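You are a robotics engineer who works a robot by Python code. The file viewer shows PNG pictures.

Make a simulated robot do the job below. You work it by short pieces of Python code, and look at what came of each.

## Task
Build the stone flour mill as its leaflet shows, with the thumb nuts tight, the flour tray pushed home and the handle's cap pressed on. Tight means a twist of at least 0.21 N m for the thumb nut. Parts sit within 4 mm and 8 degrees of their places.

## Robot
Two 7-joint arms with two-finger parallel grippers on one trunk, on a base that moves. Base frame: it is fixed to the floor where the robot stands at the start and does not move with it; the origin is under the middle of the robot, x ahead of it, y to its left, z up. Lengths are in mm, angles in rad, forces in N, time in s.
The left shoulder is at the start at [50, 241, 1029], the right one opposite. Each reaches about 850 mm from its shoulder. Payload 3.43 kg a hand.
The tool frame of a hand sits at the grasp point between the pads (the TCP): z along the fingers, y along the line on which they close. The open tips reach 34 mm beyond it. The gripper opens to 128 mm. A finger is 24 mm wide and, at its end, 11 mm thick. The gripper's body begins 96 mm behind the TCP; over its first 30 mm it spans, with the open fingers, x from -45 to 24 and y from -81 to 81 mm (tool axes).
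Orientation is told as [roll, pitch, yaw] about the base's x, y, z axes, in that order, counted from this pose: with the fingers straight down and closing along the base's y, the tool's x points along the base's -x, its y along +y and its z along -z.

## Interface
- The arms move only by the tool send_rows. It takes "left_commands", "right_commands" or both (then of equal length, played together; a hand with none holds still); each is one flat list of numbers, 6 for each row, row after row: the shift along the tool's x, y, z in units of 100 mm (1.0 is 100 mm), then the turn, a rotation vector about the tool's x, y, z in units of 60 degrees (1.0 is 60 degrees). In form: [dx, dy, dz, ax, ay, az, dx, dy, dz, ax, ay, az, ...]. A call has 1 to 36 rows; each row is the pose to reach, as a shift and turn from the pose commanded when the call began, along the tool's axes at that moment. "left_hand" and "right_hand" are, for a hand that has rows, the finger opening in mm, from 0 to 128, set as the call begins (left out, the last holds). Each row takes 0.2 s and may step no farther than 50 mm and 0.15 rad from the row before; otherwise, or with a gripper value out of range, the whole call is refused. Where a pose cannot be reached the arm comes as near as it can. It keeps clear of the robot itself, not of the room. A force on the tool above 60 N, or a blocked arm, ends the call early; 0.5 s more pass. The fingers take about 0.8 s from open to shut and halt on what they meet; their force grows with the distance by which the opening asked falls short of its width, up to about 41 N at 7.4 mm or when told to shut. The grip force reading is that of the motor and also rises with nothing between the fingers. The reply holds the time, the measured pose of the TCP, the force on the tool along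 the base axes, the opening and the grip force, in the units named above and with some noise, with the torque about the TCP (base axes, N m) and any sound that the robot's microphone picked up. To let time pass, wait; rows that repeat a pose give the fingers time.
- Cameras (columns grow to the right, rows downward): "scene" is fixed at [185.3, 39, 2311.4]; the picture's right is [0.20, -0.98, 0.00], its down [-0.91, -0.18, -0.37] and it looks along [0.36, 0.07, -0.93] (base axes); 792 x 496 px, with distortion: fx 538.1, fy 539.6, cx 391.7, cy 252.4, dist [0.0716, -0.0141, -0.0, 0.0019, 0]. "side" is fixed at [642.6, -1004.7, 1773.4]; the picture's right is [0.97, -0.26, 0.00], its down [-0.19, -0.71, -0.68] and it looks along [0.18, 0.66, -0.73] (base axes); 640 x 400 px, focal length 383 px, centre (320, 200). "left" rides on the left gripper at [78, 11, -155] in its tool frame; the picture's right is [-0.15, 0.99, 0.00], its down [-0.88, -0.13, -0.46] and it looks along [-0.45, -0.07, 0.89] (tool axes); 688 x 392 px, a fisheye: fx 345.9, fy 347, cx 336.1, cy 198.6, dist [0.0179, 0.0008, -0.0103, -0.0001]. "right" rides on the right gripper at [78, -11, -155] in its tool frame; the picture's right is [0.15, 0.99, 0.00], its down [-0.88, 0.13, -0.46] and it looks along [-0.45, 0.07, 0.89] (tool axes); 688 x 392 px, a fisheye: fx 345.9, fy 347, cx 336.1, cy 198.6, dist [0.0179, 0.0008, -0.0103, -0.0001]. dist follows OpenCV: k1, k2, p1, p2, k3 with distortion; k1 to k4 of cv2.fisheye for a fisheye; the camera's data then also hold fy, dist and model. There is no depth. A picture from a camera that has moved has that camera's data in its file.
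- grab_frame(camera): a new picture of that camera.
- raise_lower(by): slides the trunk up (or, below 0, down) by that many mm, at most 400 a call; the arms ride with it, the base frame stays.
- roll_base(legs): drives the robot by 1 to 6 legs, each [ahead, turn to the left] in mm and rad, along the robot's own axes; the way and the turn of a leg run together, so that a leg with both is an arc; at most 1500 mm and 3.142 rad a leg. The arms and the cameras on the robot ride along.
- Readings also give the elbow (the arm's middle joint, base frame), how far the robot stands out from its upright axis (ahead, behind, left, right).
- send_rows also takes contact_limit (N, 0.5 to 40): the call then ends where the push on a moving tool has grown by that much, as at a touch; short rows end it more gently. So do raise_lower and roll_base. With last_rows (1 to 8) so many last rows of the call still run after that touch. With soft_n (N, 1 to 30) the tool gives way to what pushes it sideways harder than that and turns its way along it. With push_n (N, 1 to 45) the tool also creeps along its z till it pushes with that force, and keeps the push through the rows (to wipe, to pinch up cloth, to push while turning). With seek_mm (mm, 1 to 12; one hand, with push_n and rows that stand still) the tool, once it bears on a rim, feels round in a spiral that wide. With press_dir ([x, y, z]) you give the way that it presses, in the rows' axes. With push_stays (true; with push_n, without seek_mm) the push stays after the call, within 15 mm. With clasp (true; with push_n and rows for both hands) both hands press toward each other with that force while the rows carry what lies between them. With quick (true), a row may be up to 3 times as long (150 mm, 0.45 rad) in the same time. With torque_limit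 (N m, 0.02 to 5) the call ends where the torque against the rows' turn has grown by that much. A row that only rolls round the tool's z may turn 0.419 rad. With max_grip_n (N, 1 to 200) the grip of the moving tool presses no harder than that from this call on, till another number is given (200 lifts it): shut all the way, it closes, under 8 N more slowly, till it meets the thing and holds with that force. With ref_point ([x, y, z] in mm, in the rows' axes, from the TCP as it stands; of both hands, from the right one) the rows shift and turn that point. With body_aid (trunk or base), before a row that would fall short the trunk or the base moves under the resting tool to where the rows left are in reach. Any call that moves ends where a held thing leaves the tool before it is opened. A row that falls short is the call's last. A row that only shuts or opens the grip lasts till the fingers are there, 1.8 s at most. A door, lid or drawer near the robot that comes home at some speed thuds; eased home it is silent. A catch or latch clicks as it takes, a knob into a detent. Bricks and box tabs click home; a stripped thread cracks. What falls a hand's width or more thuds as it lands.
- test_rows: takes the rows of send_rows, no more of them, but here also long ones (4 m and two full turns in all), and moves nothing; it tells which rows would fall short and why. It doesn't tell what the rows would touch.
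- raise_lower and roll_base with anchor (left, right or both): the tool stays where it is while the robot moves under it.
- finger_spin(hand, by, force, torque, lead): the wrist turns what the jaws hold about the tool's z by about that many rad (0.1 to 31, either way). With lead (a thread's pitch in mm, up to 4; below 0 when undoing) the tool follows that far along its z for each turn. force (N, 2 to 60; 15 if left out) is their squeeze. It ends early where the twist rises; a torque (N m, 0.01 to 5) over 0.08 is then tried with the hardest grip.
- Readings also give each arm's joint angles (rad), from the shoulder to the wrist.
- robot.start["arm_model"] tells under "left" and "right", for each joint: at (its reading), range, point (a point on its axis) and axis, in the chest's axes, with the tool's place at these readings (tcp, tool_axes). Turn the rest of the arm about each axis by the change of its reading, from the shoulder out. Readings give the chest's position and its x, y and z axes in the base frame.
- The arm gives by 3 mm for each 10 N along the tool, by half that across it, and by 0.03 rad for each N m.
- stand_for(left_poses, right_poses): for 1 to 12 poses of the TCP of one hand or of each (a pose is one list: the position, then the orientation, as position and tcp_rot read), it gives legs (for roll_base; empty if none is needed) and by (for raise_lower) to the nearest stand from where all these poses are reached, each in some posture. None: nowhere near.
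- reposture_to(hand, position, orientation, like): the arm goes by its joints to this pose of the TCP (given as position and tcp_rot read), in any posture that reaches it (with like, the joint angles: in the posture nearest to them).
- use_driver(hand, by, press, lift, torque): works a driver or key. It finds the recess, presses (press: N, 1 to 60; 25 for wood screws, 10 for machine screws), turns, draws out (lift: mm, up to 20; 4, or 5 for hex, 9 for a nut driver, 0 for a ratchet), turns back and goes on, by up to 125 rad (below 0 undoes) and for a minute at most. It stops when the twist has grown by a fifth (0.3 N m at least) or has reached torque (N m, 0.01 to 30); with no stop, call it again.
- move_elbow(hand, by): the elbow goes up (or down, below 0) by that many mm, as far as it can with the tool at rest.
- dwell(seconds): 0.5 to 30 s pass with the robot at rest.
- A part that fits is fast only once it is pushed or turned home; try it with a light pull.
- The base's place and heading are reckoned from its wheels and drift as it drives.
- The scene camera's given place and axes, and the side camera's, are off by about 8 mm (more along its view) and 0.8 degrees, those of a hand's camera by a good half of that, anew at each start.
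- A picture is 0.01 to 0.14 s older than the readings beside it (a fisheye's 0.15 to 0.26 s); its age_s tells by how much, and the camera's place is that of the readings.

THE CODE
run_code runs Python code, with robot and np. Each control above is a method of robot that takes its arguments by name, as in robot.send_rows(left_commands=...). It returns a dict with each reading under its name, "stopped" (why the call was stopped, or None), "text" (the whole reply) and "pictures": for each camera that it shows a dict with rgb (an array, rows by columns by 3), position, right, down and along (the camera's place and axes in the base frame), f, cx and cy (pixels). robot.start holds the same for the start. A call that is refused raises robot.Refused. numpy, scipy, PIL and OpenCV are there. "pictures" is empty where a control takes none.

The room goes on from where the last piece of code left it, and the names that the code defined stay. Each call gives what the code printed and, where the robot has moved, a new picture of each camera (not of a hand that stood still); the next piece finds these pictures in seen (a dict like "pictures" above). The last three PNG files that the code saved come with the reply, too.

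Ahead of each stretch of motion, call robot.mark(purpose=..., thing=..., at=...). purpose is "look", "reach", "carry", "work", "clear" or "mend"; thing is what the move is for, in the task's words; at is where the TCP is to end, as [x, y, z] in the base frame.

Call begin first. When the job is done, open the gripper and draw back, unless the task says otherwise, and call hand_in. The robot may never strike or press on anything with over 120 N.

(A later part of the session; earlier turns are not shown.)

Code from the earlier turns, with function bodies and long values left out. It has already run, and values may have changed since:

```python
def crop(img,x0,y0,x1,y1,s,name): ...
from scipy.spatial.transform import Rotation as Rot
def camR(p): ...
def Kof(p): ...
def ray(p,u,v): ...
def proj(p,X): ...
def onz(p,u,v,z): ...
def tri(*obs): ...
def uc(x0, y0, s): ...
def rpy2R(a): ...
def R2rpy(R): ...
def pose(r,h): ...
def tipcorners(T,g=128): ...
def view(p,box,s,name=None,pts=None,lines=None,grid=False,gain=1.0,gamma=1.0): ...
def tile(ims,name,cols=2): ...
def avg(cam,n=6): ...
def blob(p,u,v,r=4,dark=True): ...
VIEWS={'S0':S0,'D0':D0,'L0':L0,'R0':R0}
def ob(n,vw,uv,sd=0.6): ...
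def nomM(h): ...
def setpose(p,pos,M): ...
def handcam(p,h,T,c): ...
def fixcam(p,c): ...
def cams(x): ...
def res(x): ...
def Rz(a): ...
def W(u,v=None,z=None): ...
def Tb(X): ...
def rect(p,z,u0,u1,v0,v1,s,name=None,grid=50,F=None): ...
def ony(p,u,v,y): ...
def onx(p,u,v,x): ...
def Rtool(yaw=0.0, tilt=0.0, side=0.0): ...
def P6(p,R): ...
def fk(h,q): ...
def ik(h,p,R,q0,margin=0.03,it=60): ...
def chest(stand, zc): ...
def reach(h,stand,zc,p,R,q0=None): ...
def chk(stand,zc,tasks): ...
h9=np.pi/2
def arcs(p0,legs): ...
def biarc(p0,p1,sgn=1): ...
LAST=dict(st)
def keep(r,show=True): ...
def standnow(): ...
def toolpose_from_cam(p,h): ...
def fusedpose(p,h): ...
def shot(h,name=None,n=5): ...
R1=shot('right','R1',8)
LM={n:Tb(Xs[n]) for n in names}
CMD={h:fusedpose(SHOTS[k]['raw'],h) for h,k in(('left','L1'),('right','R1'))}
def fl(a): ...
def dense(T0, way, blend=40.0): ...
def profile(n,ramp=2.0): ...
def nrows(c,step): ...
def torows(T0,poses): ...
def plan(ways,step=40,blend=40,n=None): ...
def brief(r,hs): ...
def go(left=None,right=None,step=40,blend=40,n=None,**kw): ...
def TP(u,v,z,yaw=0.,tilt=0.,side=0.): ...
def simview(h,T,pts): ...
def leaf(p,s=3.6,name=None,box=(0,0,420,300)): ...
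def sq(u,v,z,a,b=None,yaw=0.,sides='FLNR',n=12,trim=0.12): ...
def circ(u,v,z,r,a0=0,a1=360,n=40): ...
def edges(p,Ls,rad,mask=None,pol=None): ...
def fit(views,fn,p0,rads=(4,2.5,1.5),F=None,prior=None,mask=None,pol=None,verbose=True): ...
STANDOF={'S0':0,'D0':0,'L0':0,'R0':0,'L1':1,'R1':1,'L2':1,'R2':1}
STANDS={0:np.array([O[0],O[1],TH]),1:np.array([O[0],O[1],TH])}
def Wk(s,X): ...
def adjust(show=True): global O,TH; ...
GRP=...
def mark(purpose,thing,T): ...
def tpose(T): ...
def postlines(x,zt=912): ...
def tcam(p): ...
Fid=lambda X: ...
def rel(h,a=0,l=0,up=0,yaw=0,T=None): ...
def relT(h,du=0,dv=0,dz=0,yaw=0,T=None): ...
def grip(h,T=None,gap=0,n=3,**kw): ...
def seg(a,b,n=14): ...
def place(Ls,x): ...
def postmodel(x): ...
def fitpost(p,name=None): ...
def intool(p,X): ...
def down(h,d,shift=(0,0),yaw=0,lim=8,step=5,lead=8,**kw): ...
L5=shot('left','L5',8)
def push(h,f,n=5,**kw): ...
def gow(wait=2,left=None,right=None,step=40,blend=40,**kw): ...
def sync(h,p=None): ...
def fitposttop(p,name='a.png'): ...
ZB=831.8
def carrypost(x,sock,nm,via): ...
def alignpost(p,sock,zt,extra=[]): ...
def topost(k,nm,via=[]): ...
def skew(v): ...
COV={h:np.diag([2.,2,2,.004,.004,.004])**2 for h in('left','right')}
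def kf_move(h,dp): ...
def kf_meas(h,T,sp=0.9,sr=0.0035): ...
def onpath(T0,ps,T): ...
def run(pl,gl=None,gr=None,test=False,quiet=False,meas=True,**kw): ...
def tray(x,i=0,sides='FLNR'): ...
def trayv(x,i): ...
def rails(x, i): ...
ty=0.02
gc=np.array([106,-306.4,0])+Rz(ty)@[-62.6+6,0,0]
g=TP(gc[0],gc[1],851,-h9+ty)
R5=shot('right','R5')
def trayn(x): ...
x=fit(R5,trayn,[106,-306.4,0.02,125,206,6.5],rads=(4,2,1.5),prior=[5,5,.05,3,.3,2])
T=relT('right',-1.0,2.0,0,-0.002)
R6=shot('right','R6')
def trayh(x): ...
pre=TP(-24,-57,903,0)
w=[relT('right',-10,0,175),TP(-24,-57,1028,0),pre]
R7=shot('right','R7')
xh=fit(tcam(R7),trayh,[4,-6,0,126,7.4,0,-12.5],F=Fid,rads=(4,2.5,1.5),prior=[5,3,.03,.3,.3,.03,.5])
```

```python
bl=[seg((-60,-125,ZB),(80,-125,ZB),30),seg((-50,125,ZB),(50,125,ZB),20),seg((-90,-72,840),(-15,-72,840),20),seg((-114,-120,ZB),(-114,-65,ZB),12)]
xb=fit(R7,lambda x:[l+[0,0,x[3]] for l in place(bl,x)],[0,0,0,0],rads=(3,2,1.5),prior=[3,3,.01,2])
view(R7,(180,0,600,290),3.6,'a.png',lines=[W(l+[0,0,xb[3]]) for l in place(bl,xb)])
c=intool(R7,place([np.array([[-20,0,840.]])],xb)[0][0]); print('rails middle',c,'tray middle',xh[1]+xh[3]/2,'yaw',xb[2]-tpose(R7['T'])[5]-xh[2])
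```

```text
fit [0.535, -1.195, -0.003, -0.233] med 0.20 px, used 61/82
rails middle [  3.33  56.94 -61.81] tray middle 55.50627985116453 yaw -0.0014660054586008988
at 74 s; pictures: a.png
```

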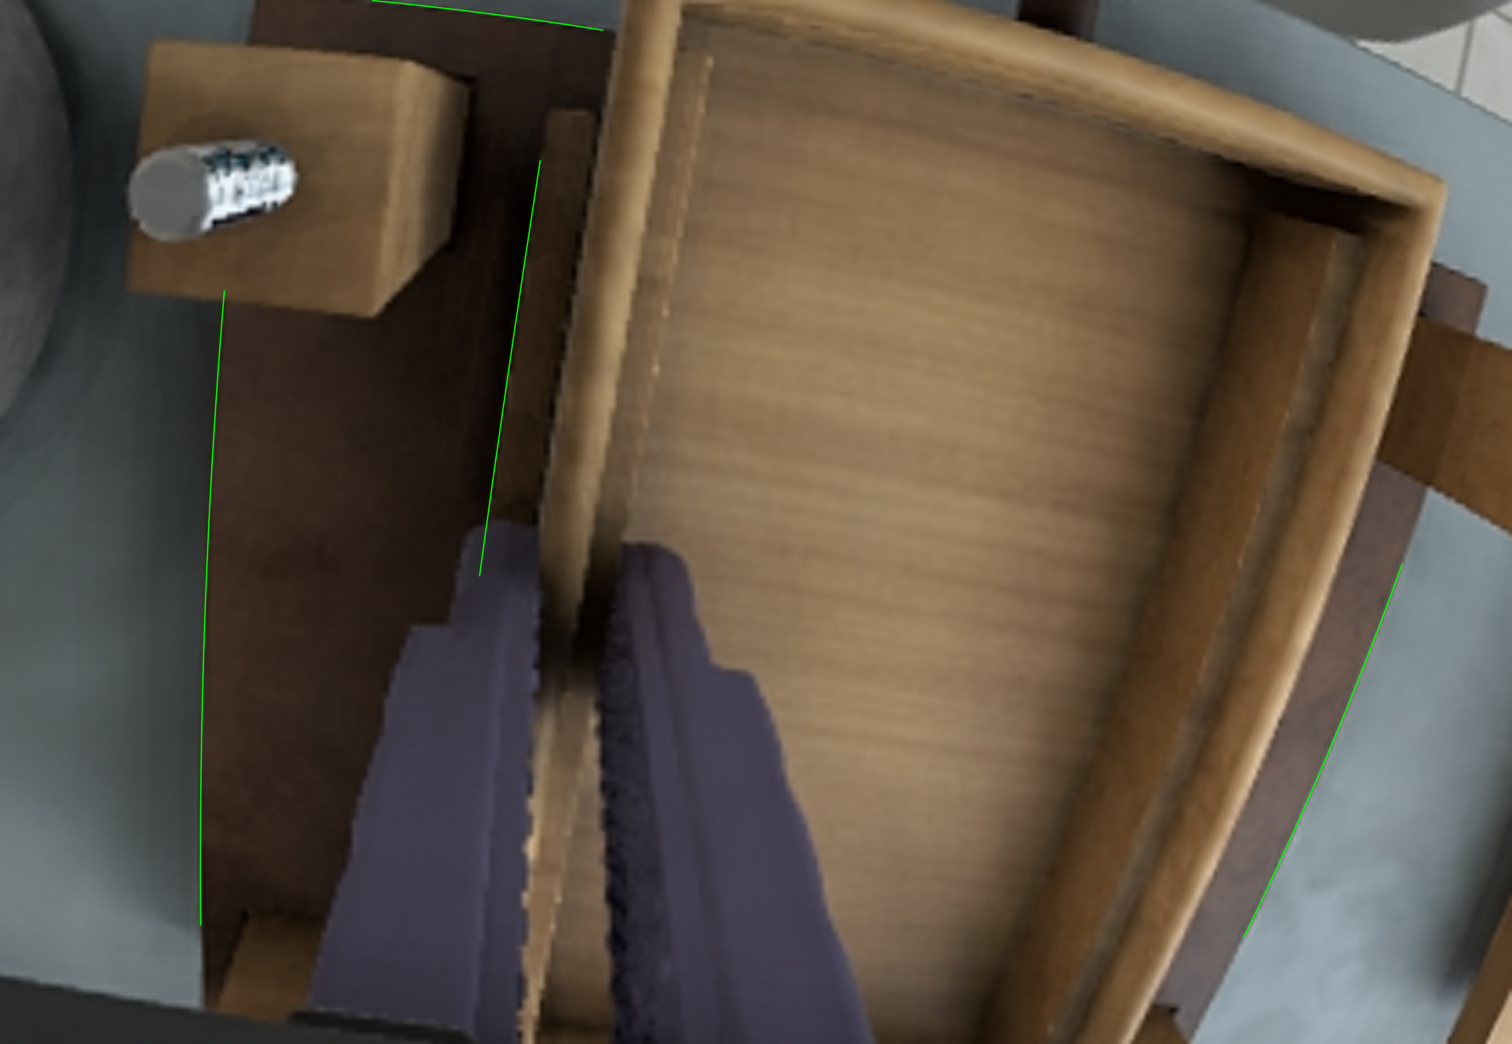

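```python
mark('carry','flour tray',TP(-23,-56,881))
r=down('right',25,(0,1.5),yaw=-0.001,lim=5,lead=5)
```

```text
t=75.0 stopped=stopped in row 5 (right hand): the force on the tool changed by as much as was asked; the commanded pose now lies on the row's line, as far along as the tool got
 r T[-23.5 -54.6 896.5] err[0.1 1.1 0.1] rot[6. 1. 3.] F[-0.  -0.4  0.1] M[ 0.06 -0.14  0.06] gap 11.2 grip 41.5 q[ 1.52  0.25 -1.67  1.74 -1.63  1.47 -2.13]
 right joints allow a turn about the tool's z of: [5.236, -0.873] | stopped in row 5 (right hand): the force on the tool changed by as much as was asked; the commanded pose now lies on the row's line, as far along as the tool got
at 75 s; pictures: scene, right, side
```

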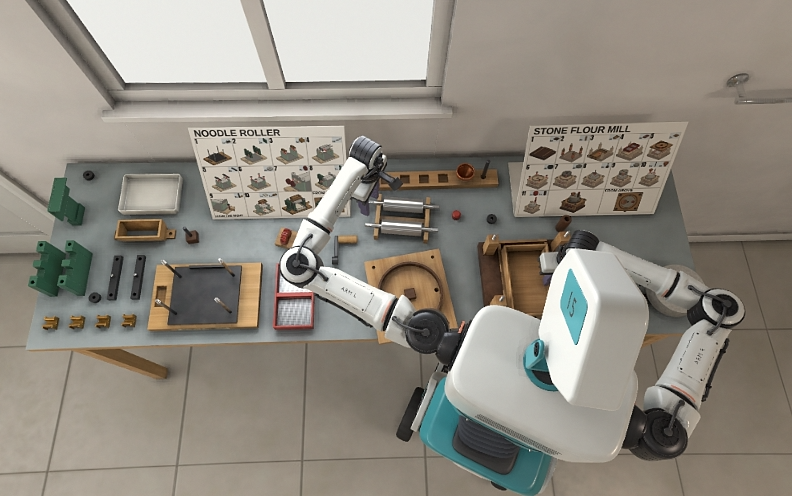

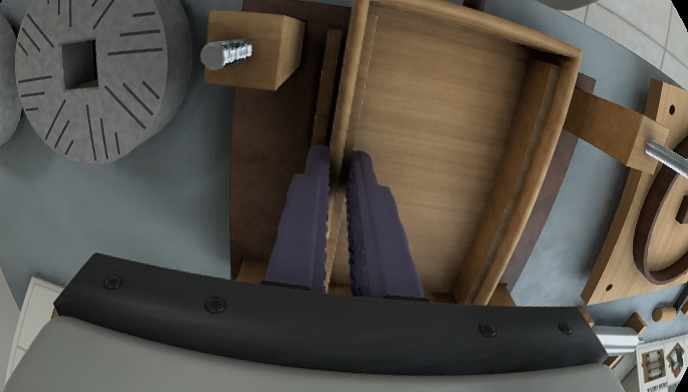

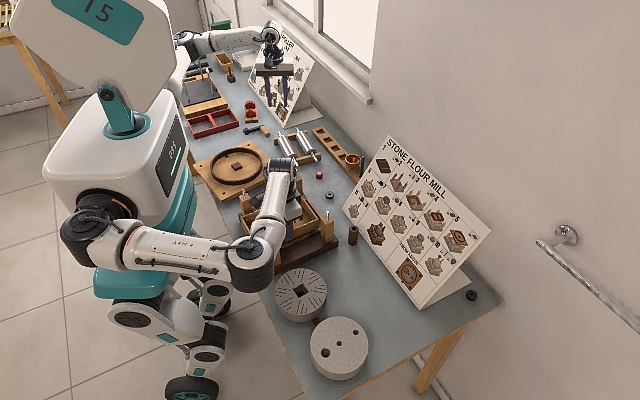

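```python
R8=shot('right','R8',8)
xh=fit(tcam(R8),trayh,[4,-7,0,126,7.4,0,-12.5],F=Fid,rads=(4,2.5,1.5),prior=[5,3,.03,.3,.3,.03,.5])
xb=fit(R8,lambda x:[l+[0,0,x[3]] for l in place(bl,x)],[0,0,0,0],rads=(3,2,1.5),prior=[3,3,.01,2])
c=intool(R8,place([np.array([[-20,0,840.]])],xb)[0][0]); print('rails middle',c,'tray middle',xh[1]+xh[3]/2,'yaw',xb[2]-tpose(R8['T'])[5]-xh[2], tpose(R8['T'])*[1,1,1,1e3,1e3,1e3])
tile([view(R7,(290,0,390,160),7,gamma=0.6),view(R8,(290,0,390,160),7,gamma=0.6)],'a.png')
S1=shot('scene'); D1=shot('side')
tile([view(S1,(470,220,590,330),7),view(D1,(225,165,345,285),6)],'b.png')
# tray's lower edge in earlier pictures
ims=[]
for z in(802,797): ims.append(view(L5,(150,90,260,280),4,lines=[W(l) for l in sq(106,-305,z,126,206,0.018,'LN')]))
for z in(802,797): ims.append(view(R1,(235,145,375,265),5.5,lines=[W(l) for l in sq(106,-305,z,126,206,0.018,'N')]))
tile(ims,'c.png')
```

```text
fit [3.731, -7.446, -0.001, 125.83, 7.527, 0.005, -12.899] med 0.15 px, used 98/112
fit [-0.507, -0.232, -0.003, 1.037] med 0.16 px, used 58/82
rails middle [  3.11  54.33 -56.34] tray middle 55.46886827403124 yaw -0.003221856808029216 [-23.43 -54.88 895.98   6.68   1.81   1.53]
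at 75 s; pictures: a.png, b.png, c.png
```

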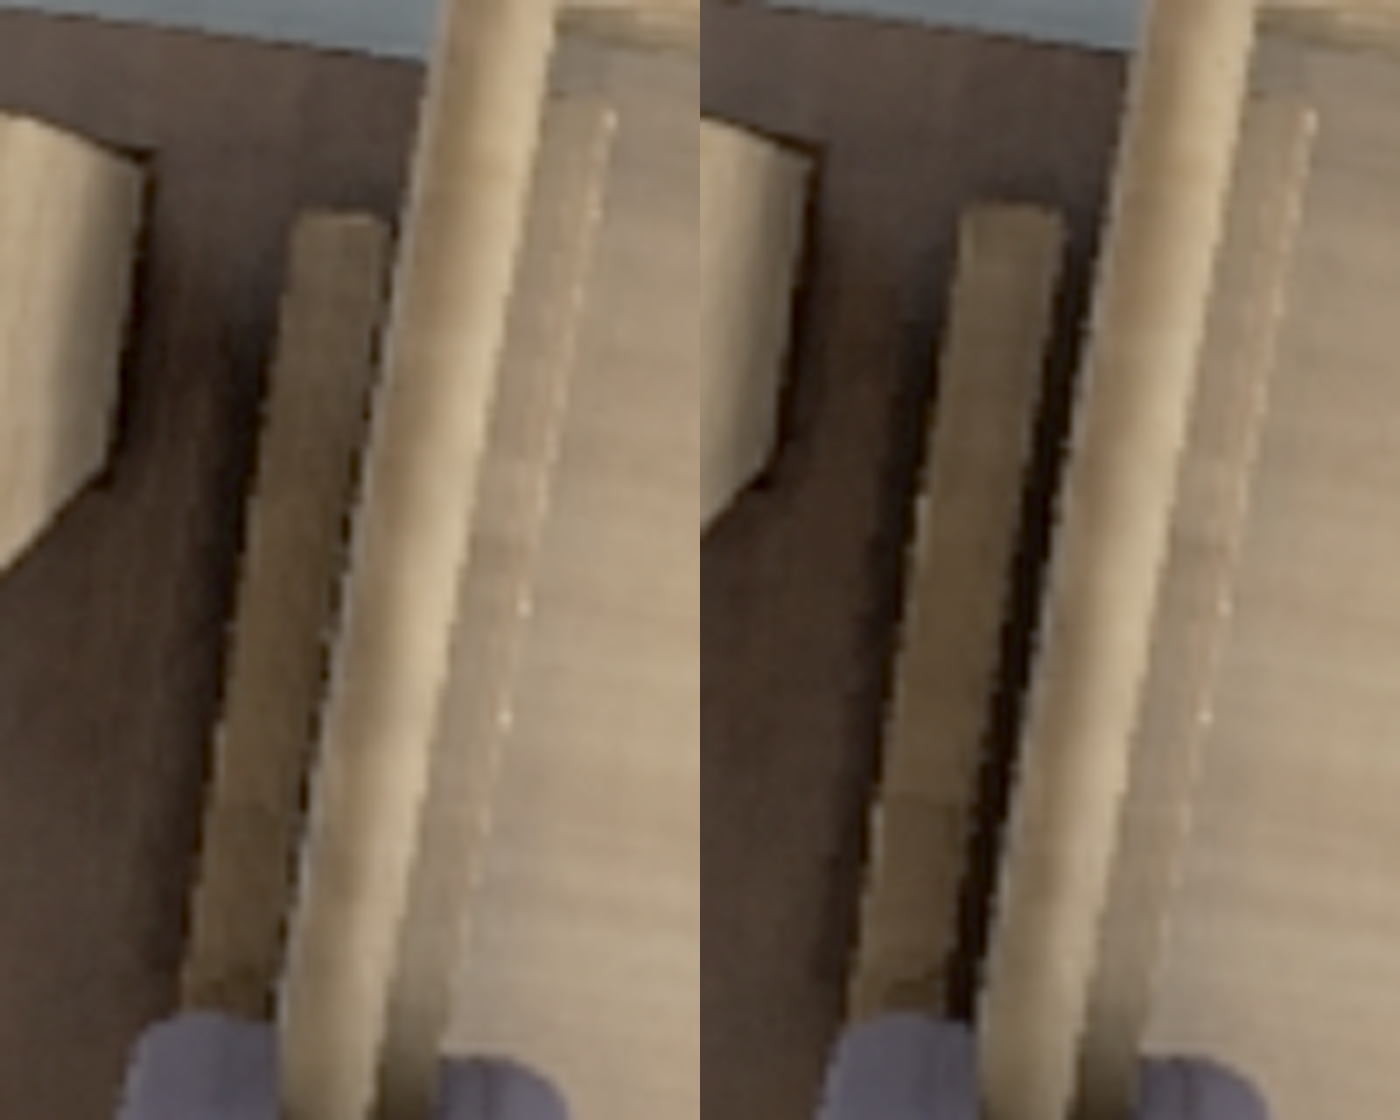

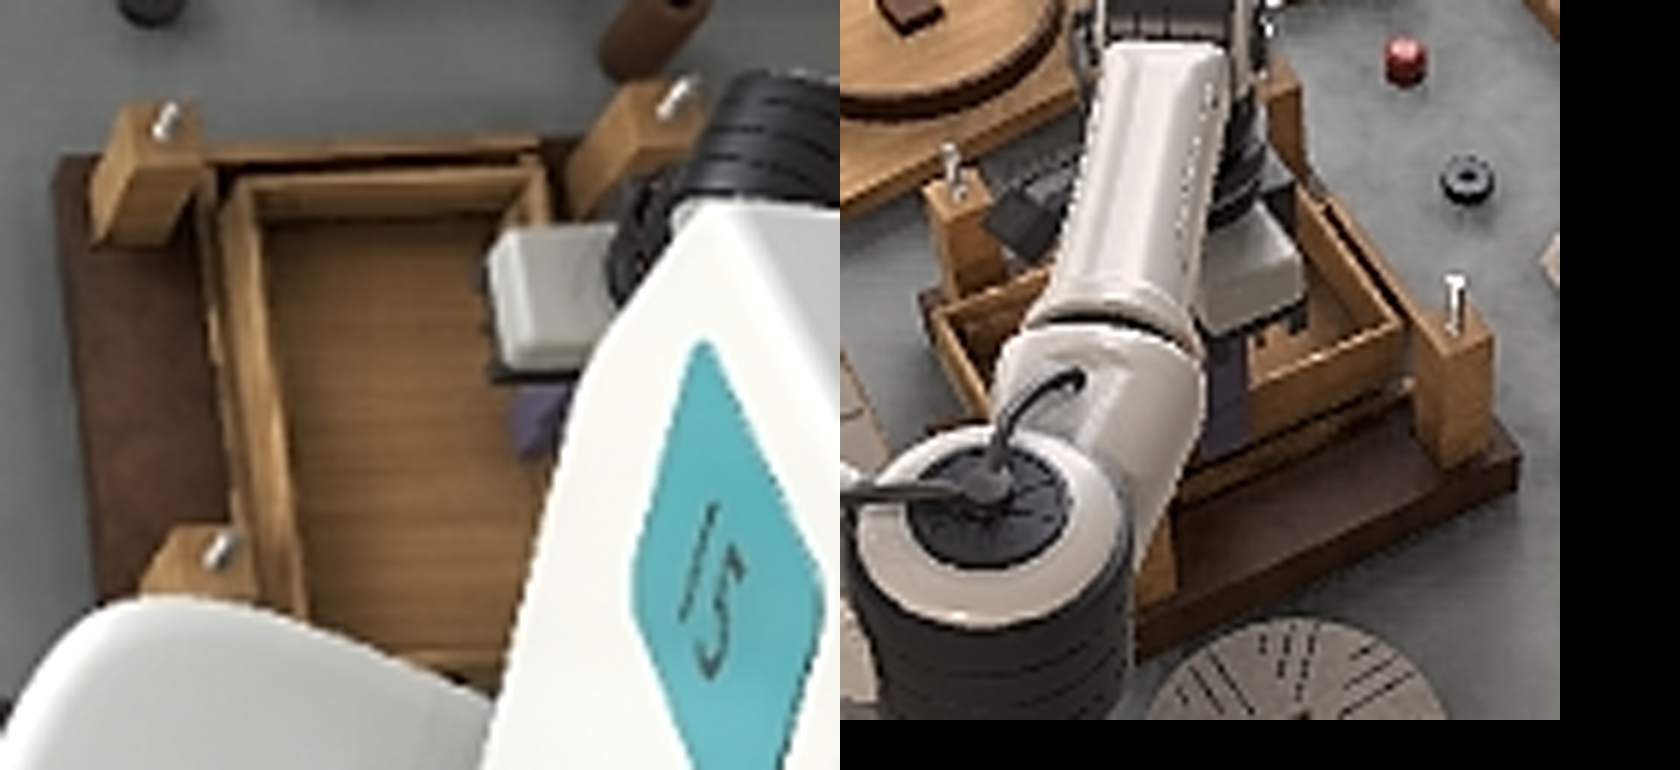

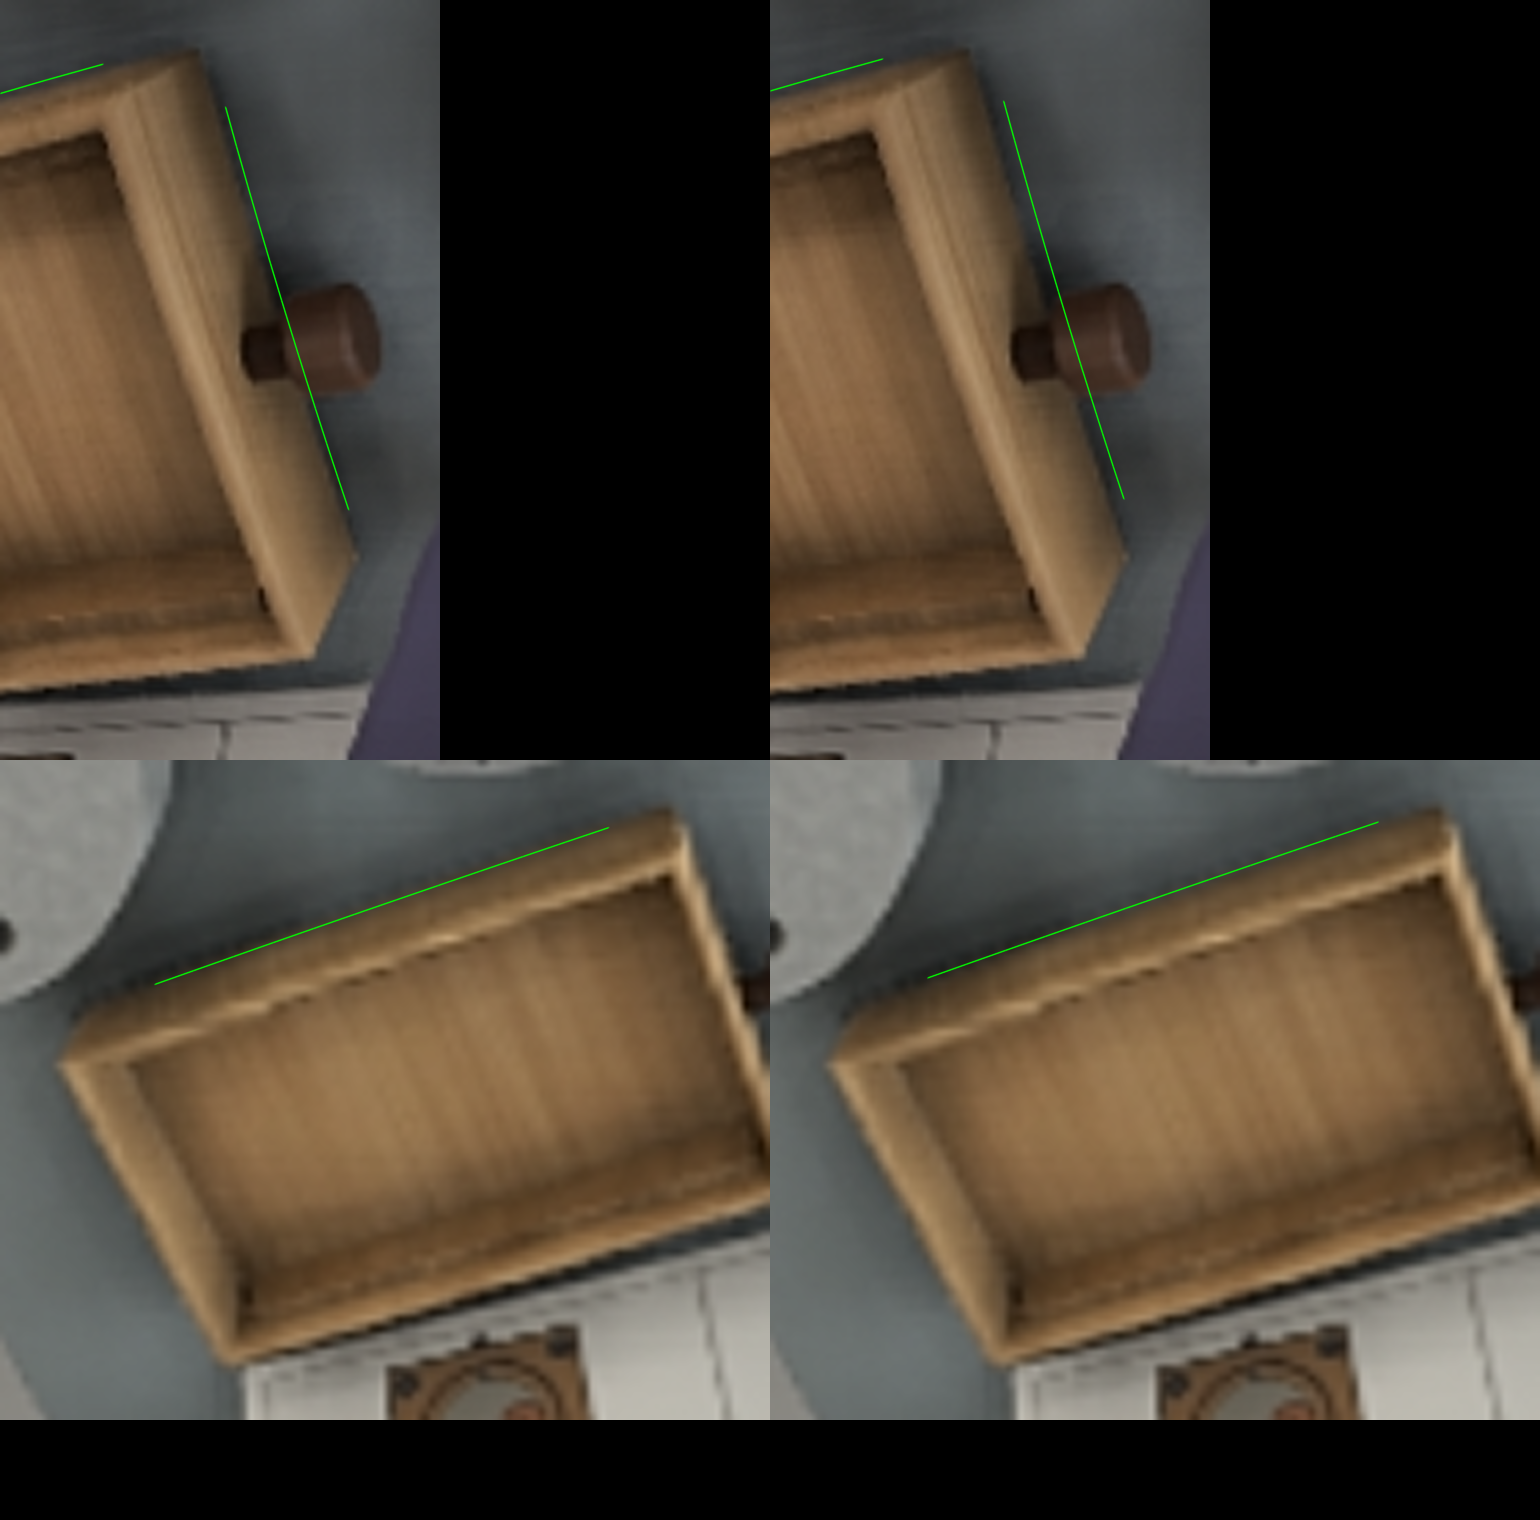

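```python
a=rel('right',0,-1.2,0.8,-0.003); pl={'right':[a,a]+plan({'right':[a,relT('right',dz=-20,T=a)]},step=4,blend=1)['right']}
r=run(pl,contact_limit=6)
```

```text
t=77.3 stopped=stopped in row 9 (right hand): the force on the tool changed by as much as was asked; the commanded pose now lies on the row's line, as far along as the tool got
 r T[-24.3 -56.4 886.6] err[-0.7  0.5  0. ] rot[3. 0. 9.] F[ 0.8 -1.8  1. ] M[0.05 0.17 0.03] gap 11.2 grip 41.0 q[ 1.51  0.25 -1.68  1.73 -1.65  1.45 -2.14]
 right joints allow a turn about the tool's z of: [5.236, -0.873] | stopped in row 9 (right hand): the force on the tool changed by as much as was asked; the commanded pose now lies on the row's line, as far along as the tool got
at 77 s; pictures: scene, right, side
```

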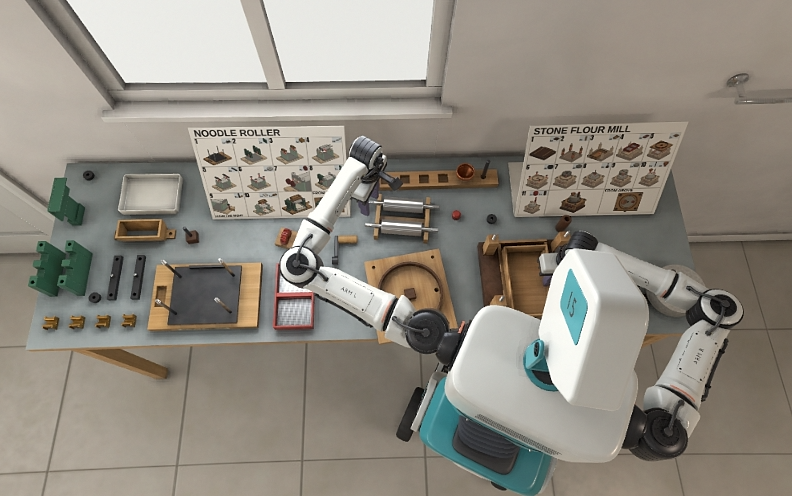

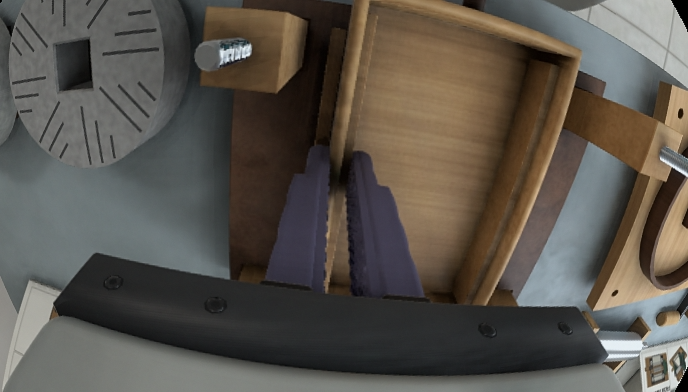

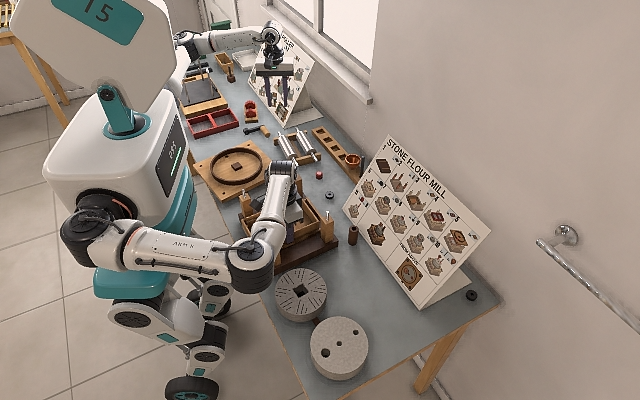

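```python
mark('work','flour tray',TP(0,-56.5,887))
a=relT('right',3,-0.4,0.4,0.003); b=relT('right',26,T=a)
r=run(plan({'right':[a,b]},step=4,blend=1),contact_limit=6)
R9=shot('right','R9'); S1=shot('scene'); D1=shot('side')
tile([view(S1,(470,220,590,330),7),view(D1,(225,165,345,285),6)],'b.png')
```

```text
t=79.6 stopped=stopped in row 9 (right hand): the force on the tool changed by as much as was asked; the commanded pose now lies on the row's line, as far along as the tool got
 r T[ -2.6 -57.4 886.3] err[ 0.  -0.1 -0.7] rot[3. 0. 4.] F[-1.2 -0.1 -1.1] M[ 0.03  0.   -0.05] gap 11.2 grip 40.7 q[ 1.5   0.21 -1.67  1.63 -1.64  1.46 -2.2 ]
 right joints allow a turn about the tool's z of: [5.236, -0.698] | stopped in row 9 (right hand): the force on the tool changed by as much as was asked; the commanded pose now lies on the row's line, as far along as the tool got
at 80 s; pictures: scene, right, side, b.png
```

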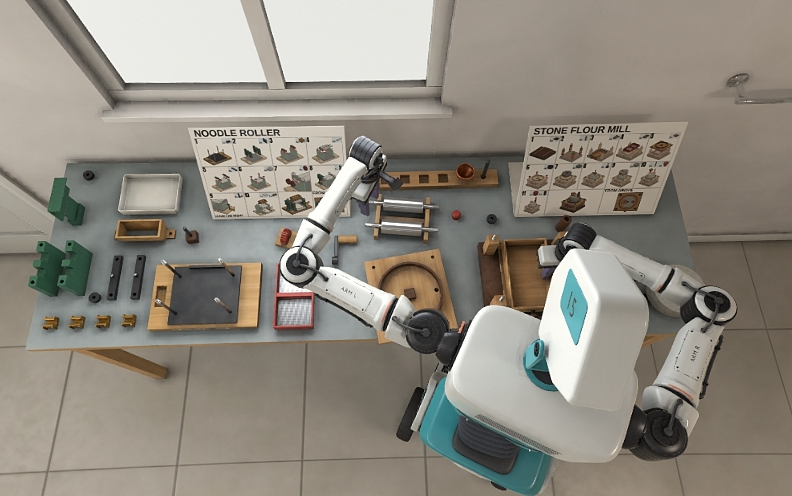

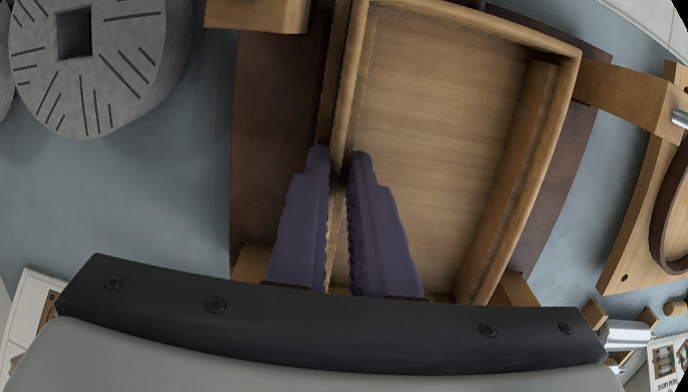

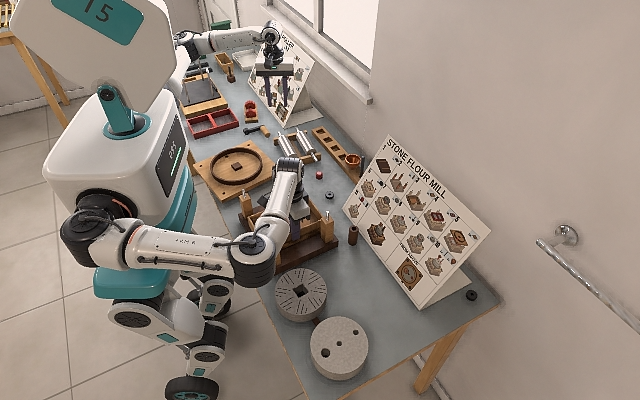

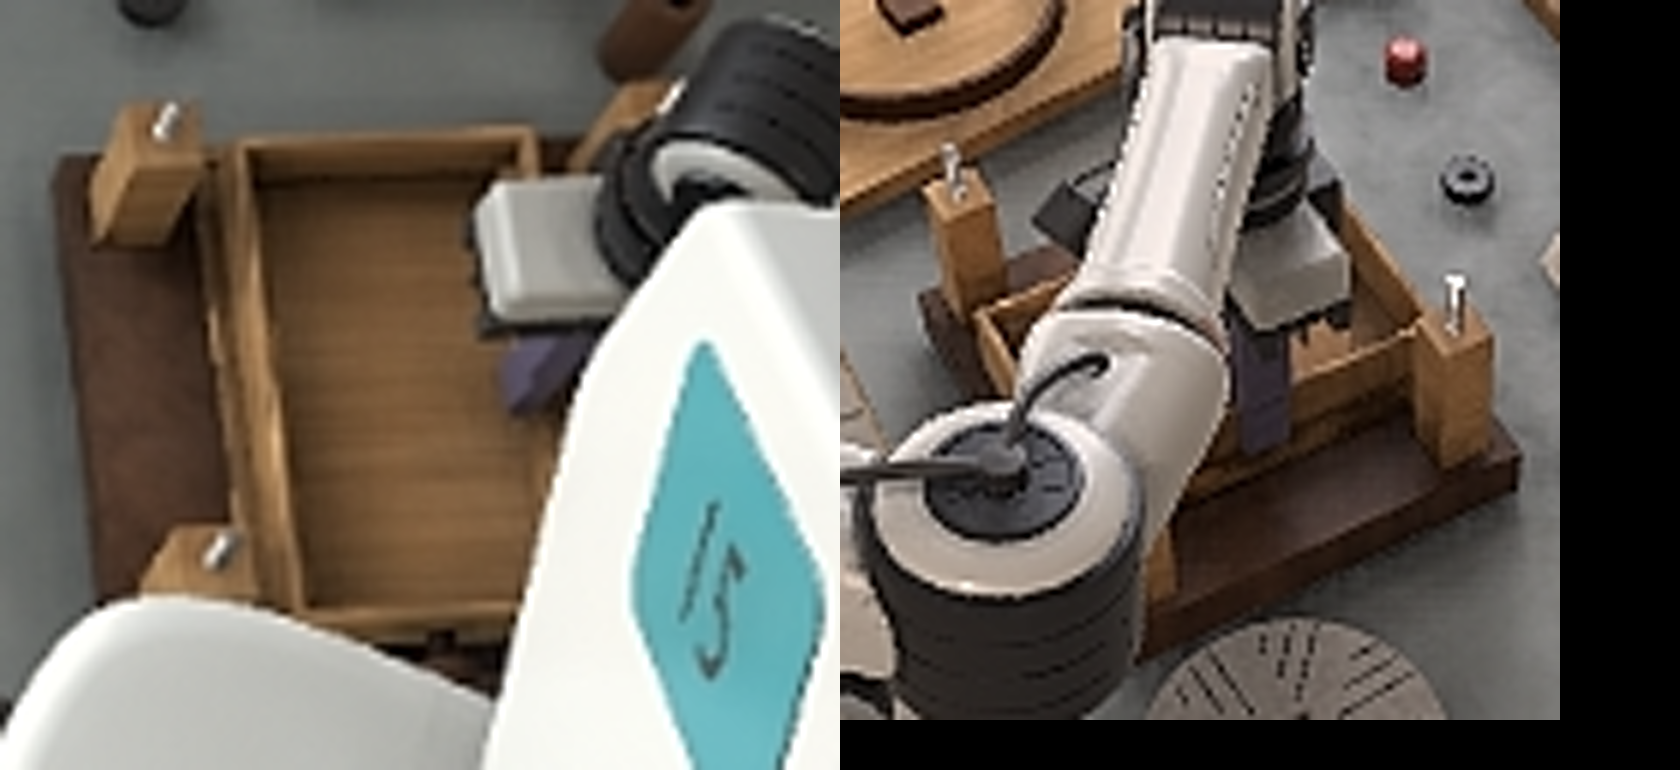

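```python
def drive(legs,**kw):
    c0=(np.array(LAST['chest position']),np.array(LAST['robot x, y, heading']))
    r=keep(robot.roll_base(legs=legs,**kw),False); x,y,a=r['robot x, y, heading']
    for h in('left','right'):
        CMD[h]=pose(r,h); COV[h]=np.diag([.9,.9,.9,.003,.003,.003])**2
    print('t',r['time'],'stopped',r['stopped'],'stand',standnow(),'chest z',r['chest position'][2]); return r
s=TP(-175,-385,1060,-0.48); mark('clear','flour tray',s)
gow(2,right=[relT('right',dz=140),s],gr=32)
mark('reach','sieve',TP(-20,665,1000))
drive([[0,0.48]])
L11=shot('left','L11'); R10=shot('right','R10'); print(tpose(L11['T']),tpose(R10['T']))
pts=W(np.array(list(LM.values())))
view(L11,(60,0,620,290),2.8,'a.png',pts=pts); view(R10,(100,0,688,290),2.7,'b.png',pts=pts)
```

```text
t=83.9 stopped=None
 r T[-173.3 -384.5 1062.9] err[1.7 0.5 2.9] rot[-3. -2.  6.] F[-0.2 -0.  -0.3] M[ 0.   -0.03  0.01] gap 32.1 grip 0.1 q[ 1.78  1.2  -1.44  1.83 -1.42  1.86 -2.49]
 right joints allow a turn about the tool's z of: [5.411, -0.524]
t 85.8 stopped None stand [-375.18  130.75   -0.01] chest z 1178.7
[ -19.15  664.67 1001.18    0.     -0.      1.57] [  41.59 -235.02 1061.55   -0.     -0.      0.  ]
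at 86 s; pictures: scene, right, left, side, a.png, b.png
```

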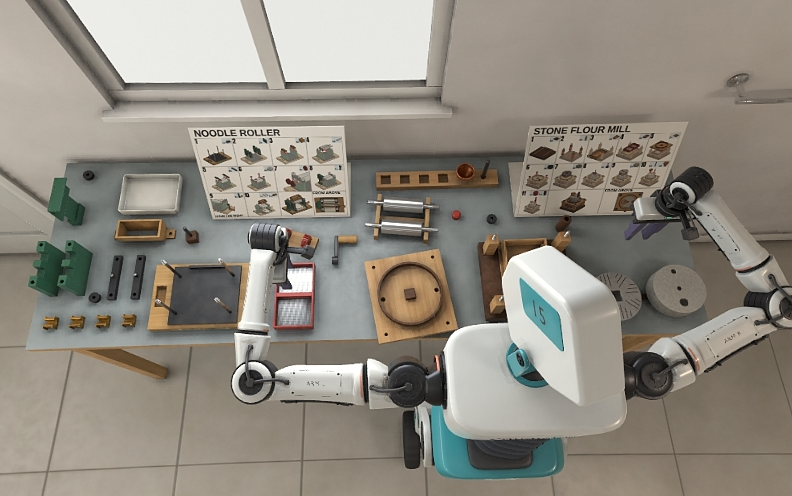

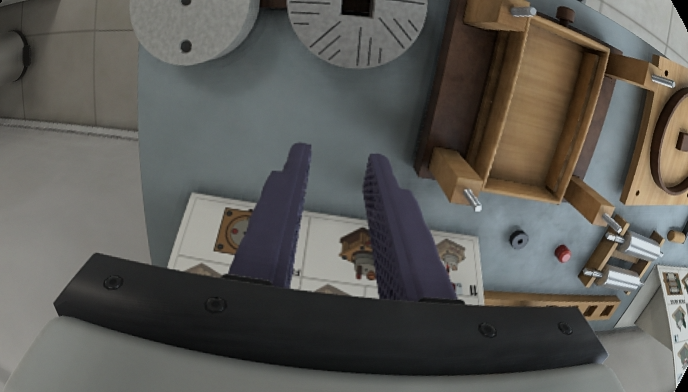

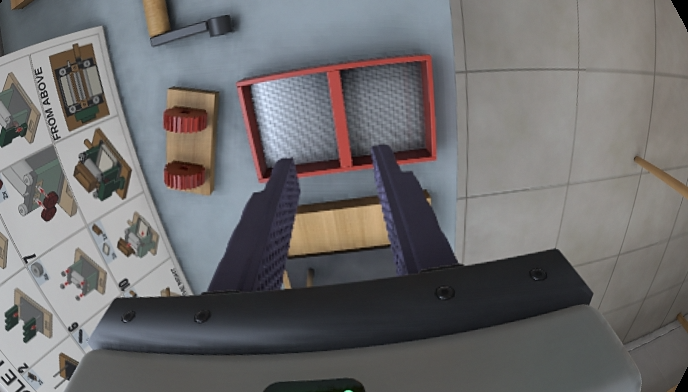

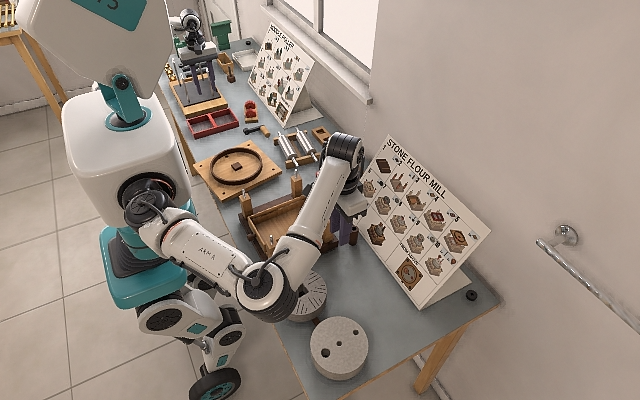

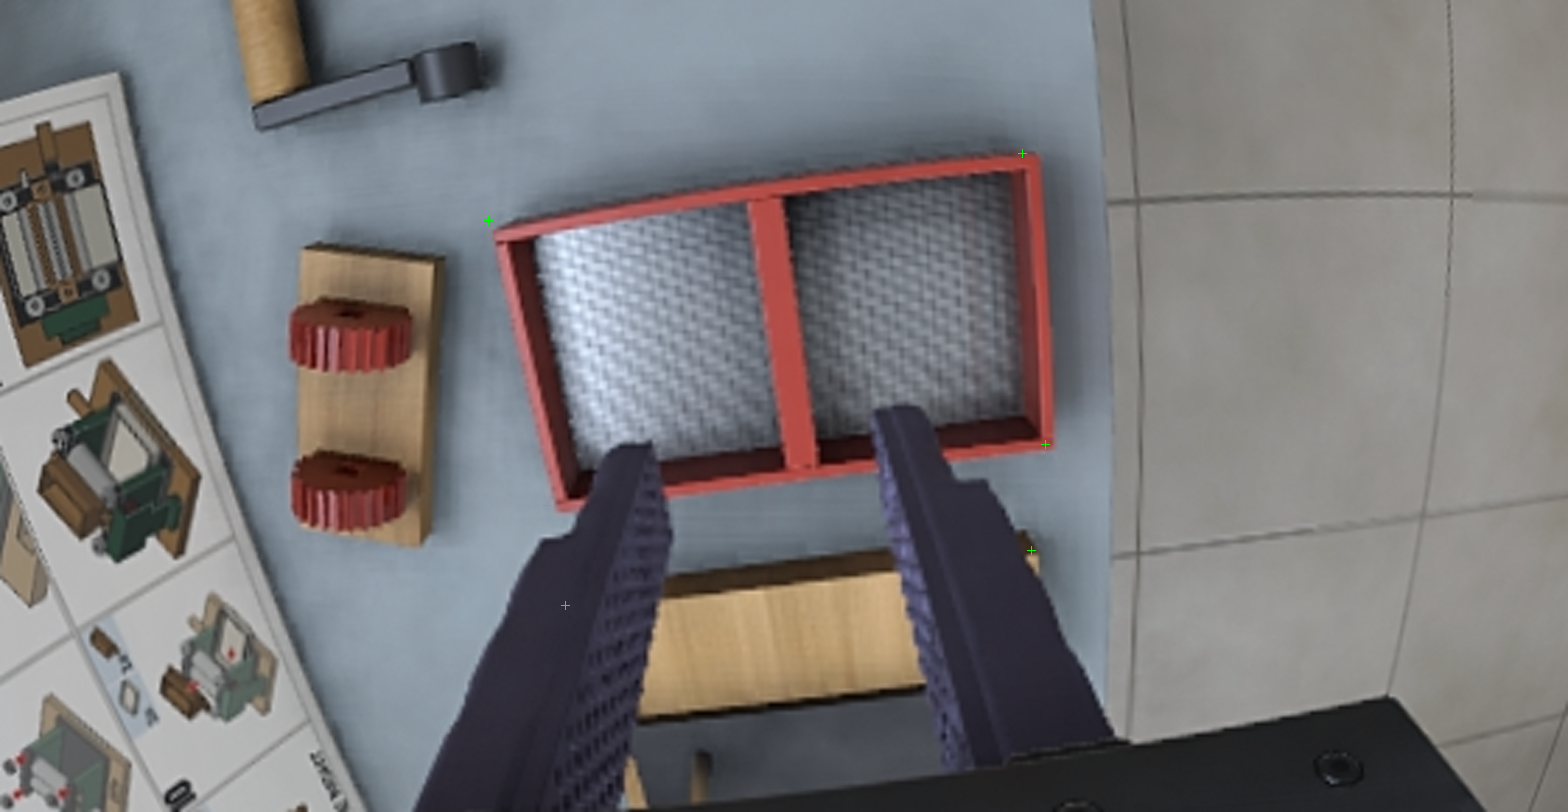

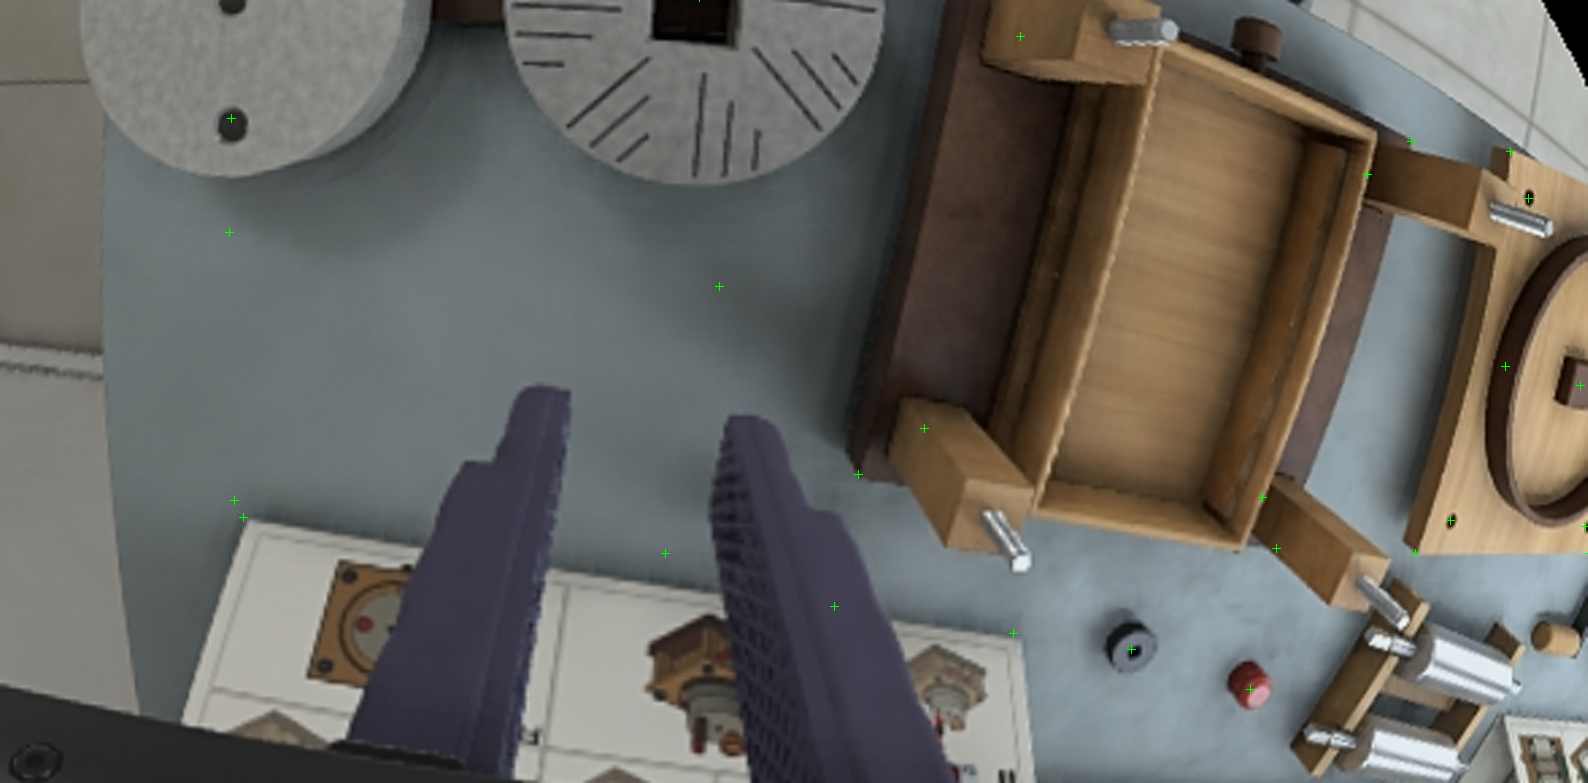

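```python
a_=uc(60,0,2.8); b_=uc(100,0,2.7)
VIEWS.update({'L11':L11,'R10':R10}); STANDOF.update({'L11':2,'R10':2}); STANDS[2]=STANDS[1].copy()
for k,uv in {'sieveFR':(493,231),'sieveNR':(1039,153),'sieveNL':(1055,446),'sieveFL':(558,513)}.items(): ob(k,'L11',a_(*uv),0.5)
for k,uv in {'run s':(232,125),'nut1':(1133,651),'cap':(1251,687),'deckhFR':(1451,521),'deckhNR':(1529,198),'leafBR':(246,517),'leafBL':(1021,634),'deckFR':(1419,555),'deckNR':(1509,150)}.items(): ob(k,'R10',b_(*uv),0.5)
GRP.append(['sieveFR','sieveNR','sieveNL','sieveFL'])
adjust()
print([LM[k] for k in GRP[-1]])
zs=np.mean([LM[k][2] for k in GRP[-1]])
def sieve(x): return sq(x[0],x[1],zs,x[3],x[4],x[2],'FN',n=20,trim=0.08)+place([seg((-85,-x[4]/2+5,zs),(-10,-x[4]/2+5,zs)),seg((10,-x[4]/2+5,zs),(85,-x[4]/2+5,zs)),seg((-40,x[4]/2,zs),(55,x[4]/2,zs))]+[seg((e*x[5]/2,-42,zs),(e*x[5]/2,42,zs),20) for e in(-1,1)],x)
xs=fit(L11,sieve,[-22,668,-0.017,188,108,12]); view(L11,(220,40,460,200),6,'a.png',lines=[W(l) for l in sieve(xs)])
```

```text
rms 0.5 fing [11.59 33.59]
scene [2.5  0.11 5.12] [-0.36  0.68  0.51]
side [ 4.23 -4.58 -0.5 ] [ 0.16 -0.14 -0.04]
left [-0.44  1.41 -5.09] [-0.02  0.15  0.11]
right [-4.56 -1.41  3.65] [-0.13  0.07 -0.26]
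{0: [743.5915, -245.0703, 0.252], 1: [744.9019, -246.8622, 0.2515], 2: [745.0692, -245.4565, 0.2569]}
{'L0': [0.1, -0.0, 0.1, -0.2, -0.3, 0.3], 'R0': [-0.2, 0.2, 0.3, 0.6, 0.1, -0.2], 'L1': [0.1, 0.4, -0.1, 0.5, -0.3, 0.5], 'R1': [-0.1, -0.2, -0.0, -0.5, 0.1, 0.3], 'L2': [-0.2, -0.6, 1.2, -0.5, 0.4, -0.5], 'R2': [0.0, 0.0, 0.0, 0.0, -0.0, -0.0], 'L3': [0.2, 0.3, -0.4, 0.0, -0.1, -0.1], 'L11': [0.1, -0.1, -0.1, -0.2, -0.1, -0.2], 'R10': [-0.1, 0.1, -0.0, -0.0, 0.0, 0.5]}
[array([ 73.62, 612.71, 828.91]), array([-115.98,  615.59,  828.75]), array([-113.75,  723.83,  829.11]), array([ 75.93, 721.33, 828.98])]
fit [-22.114, 666.33, -0.018, 185.259, 104.328, 7.209] med 0.18 px, used 100/122
at 86 s; pictures: a.png
```

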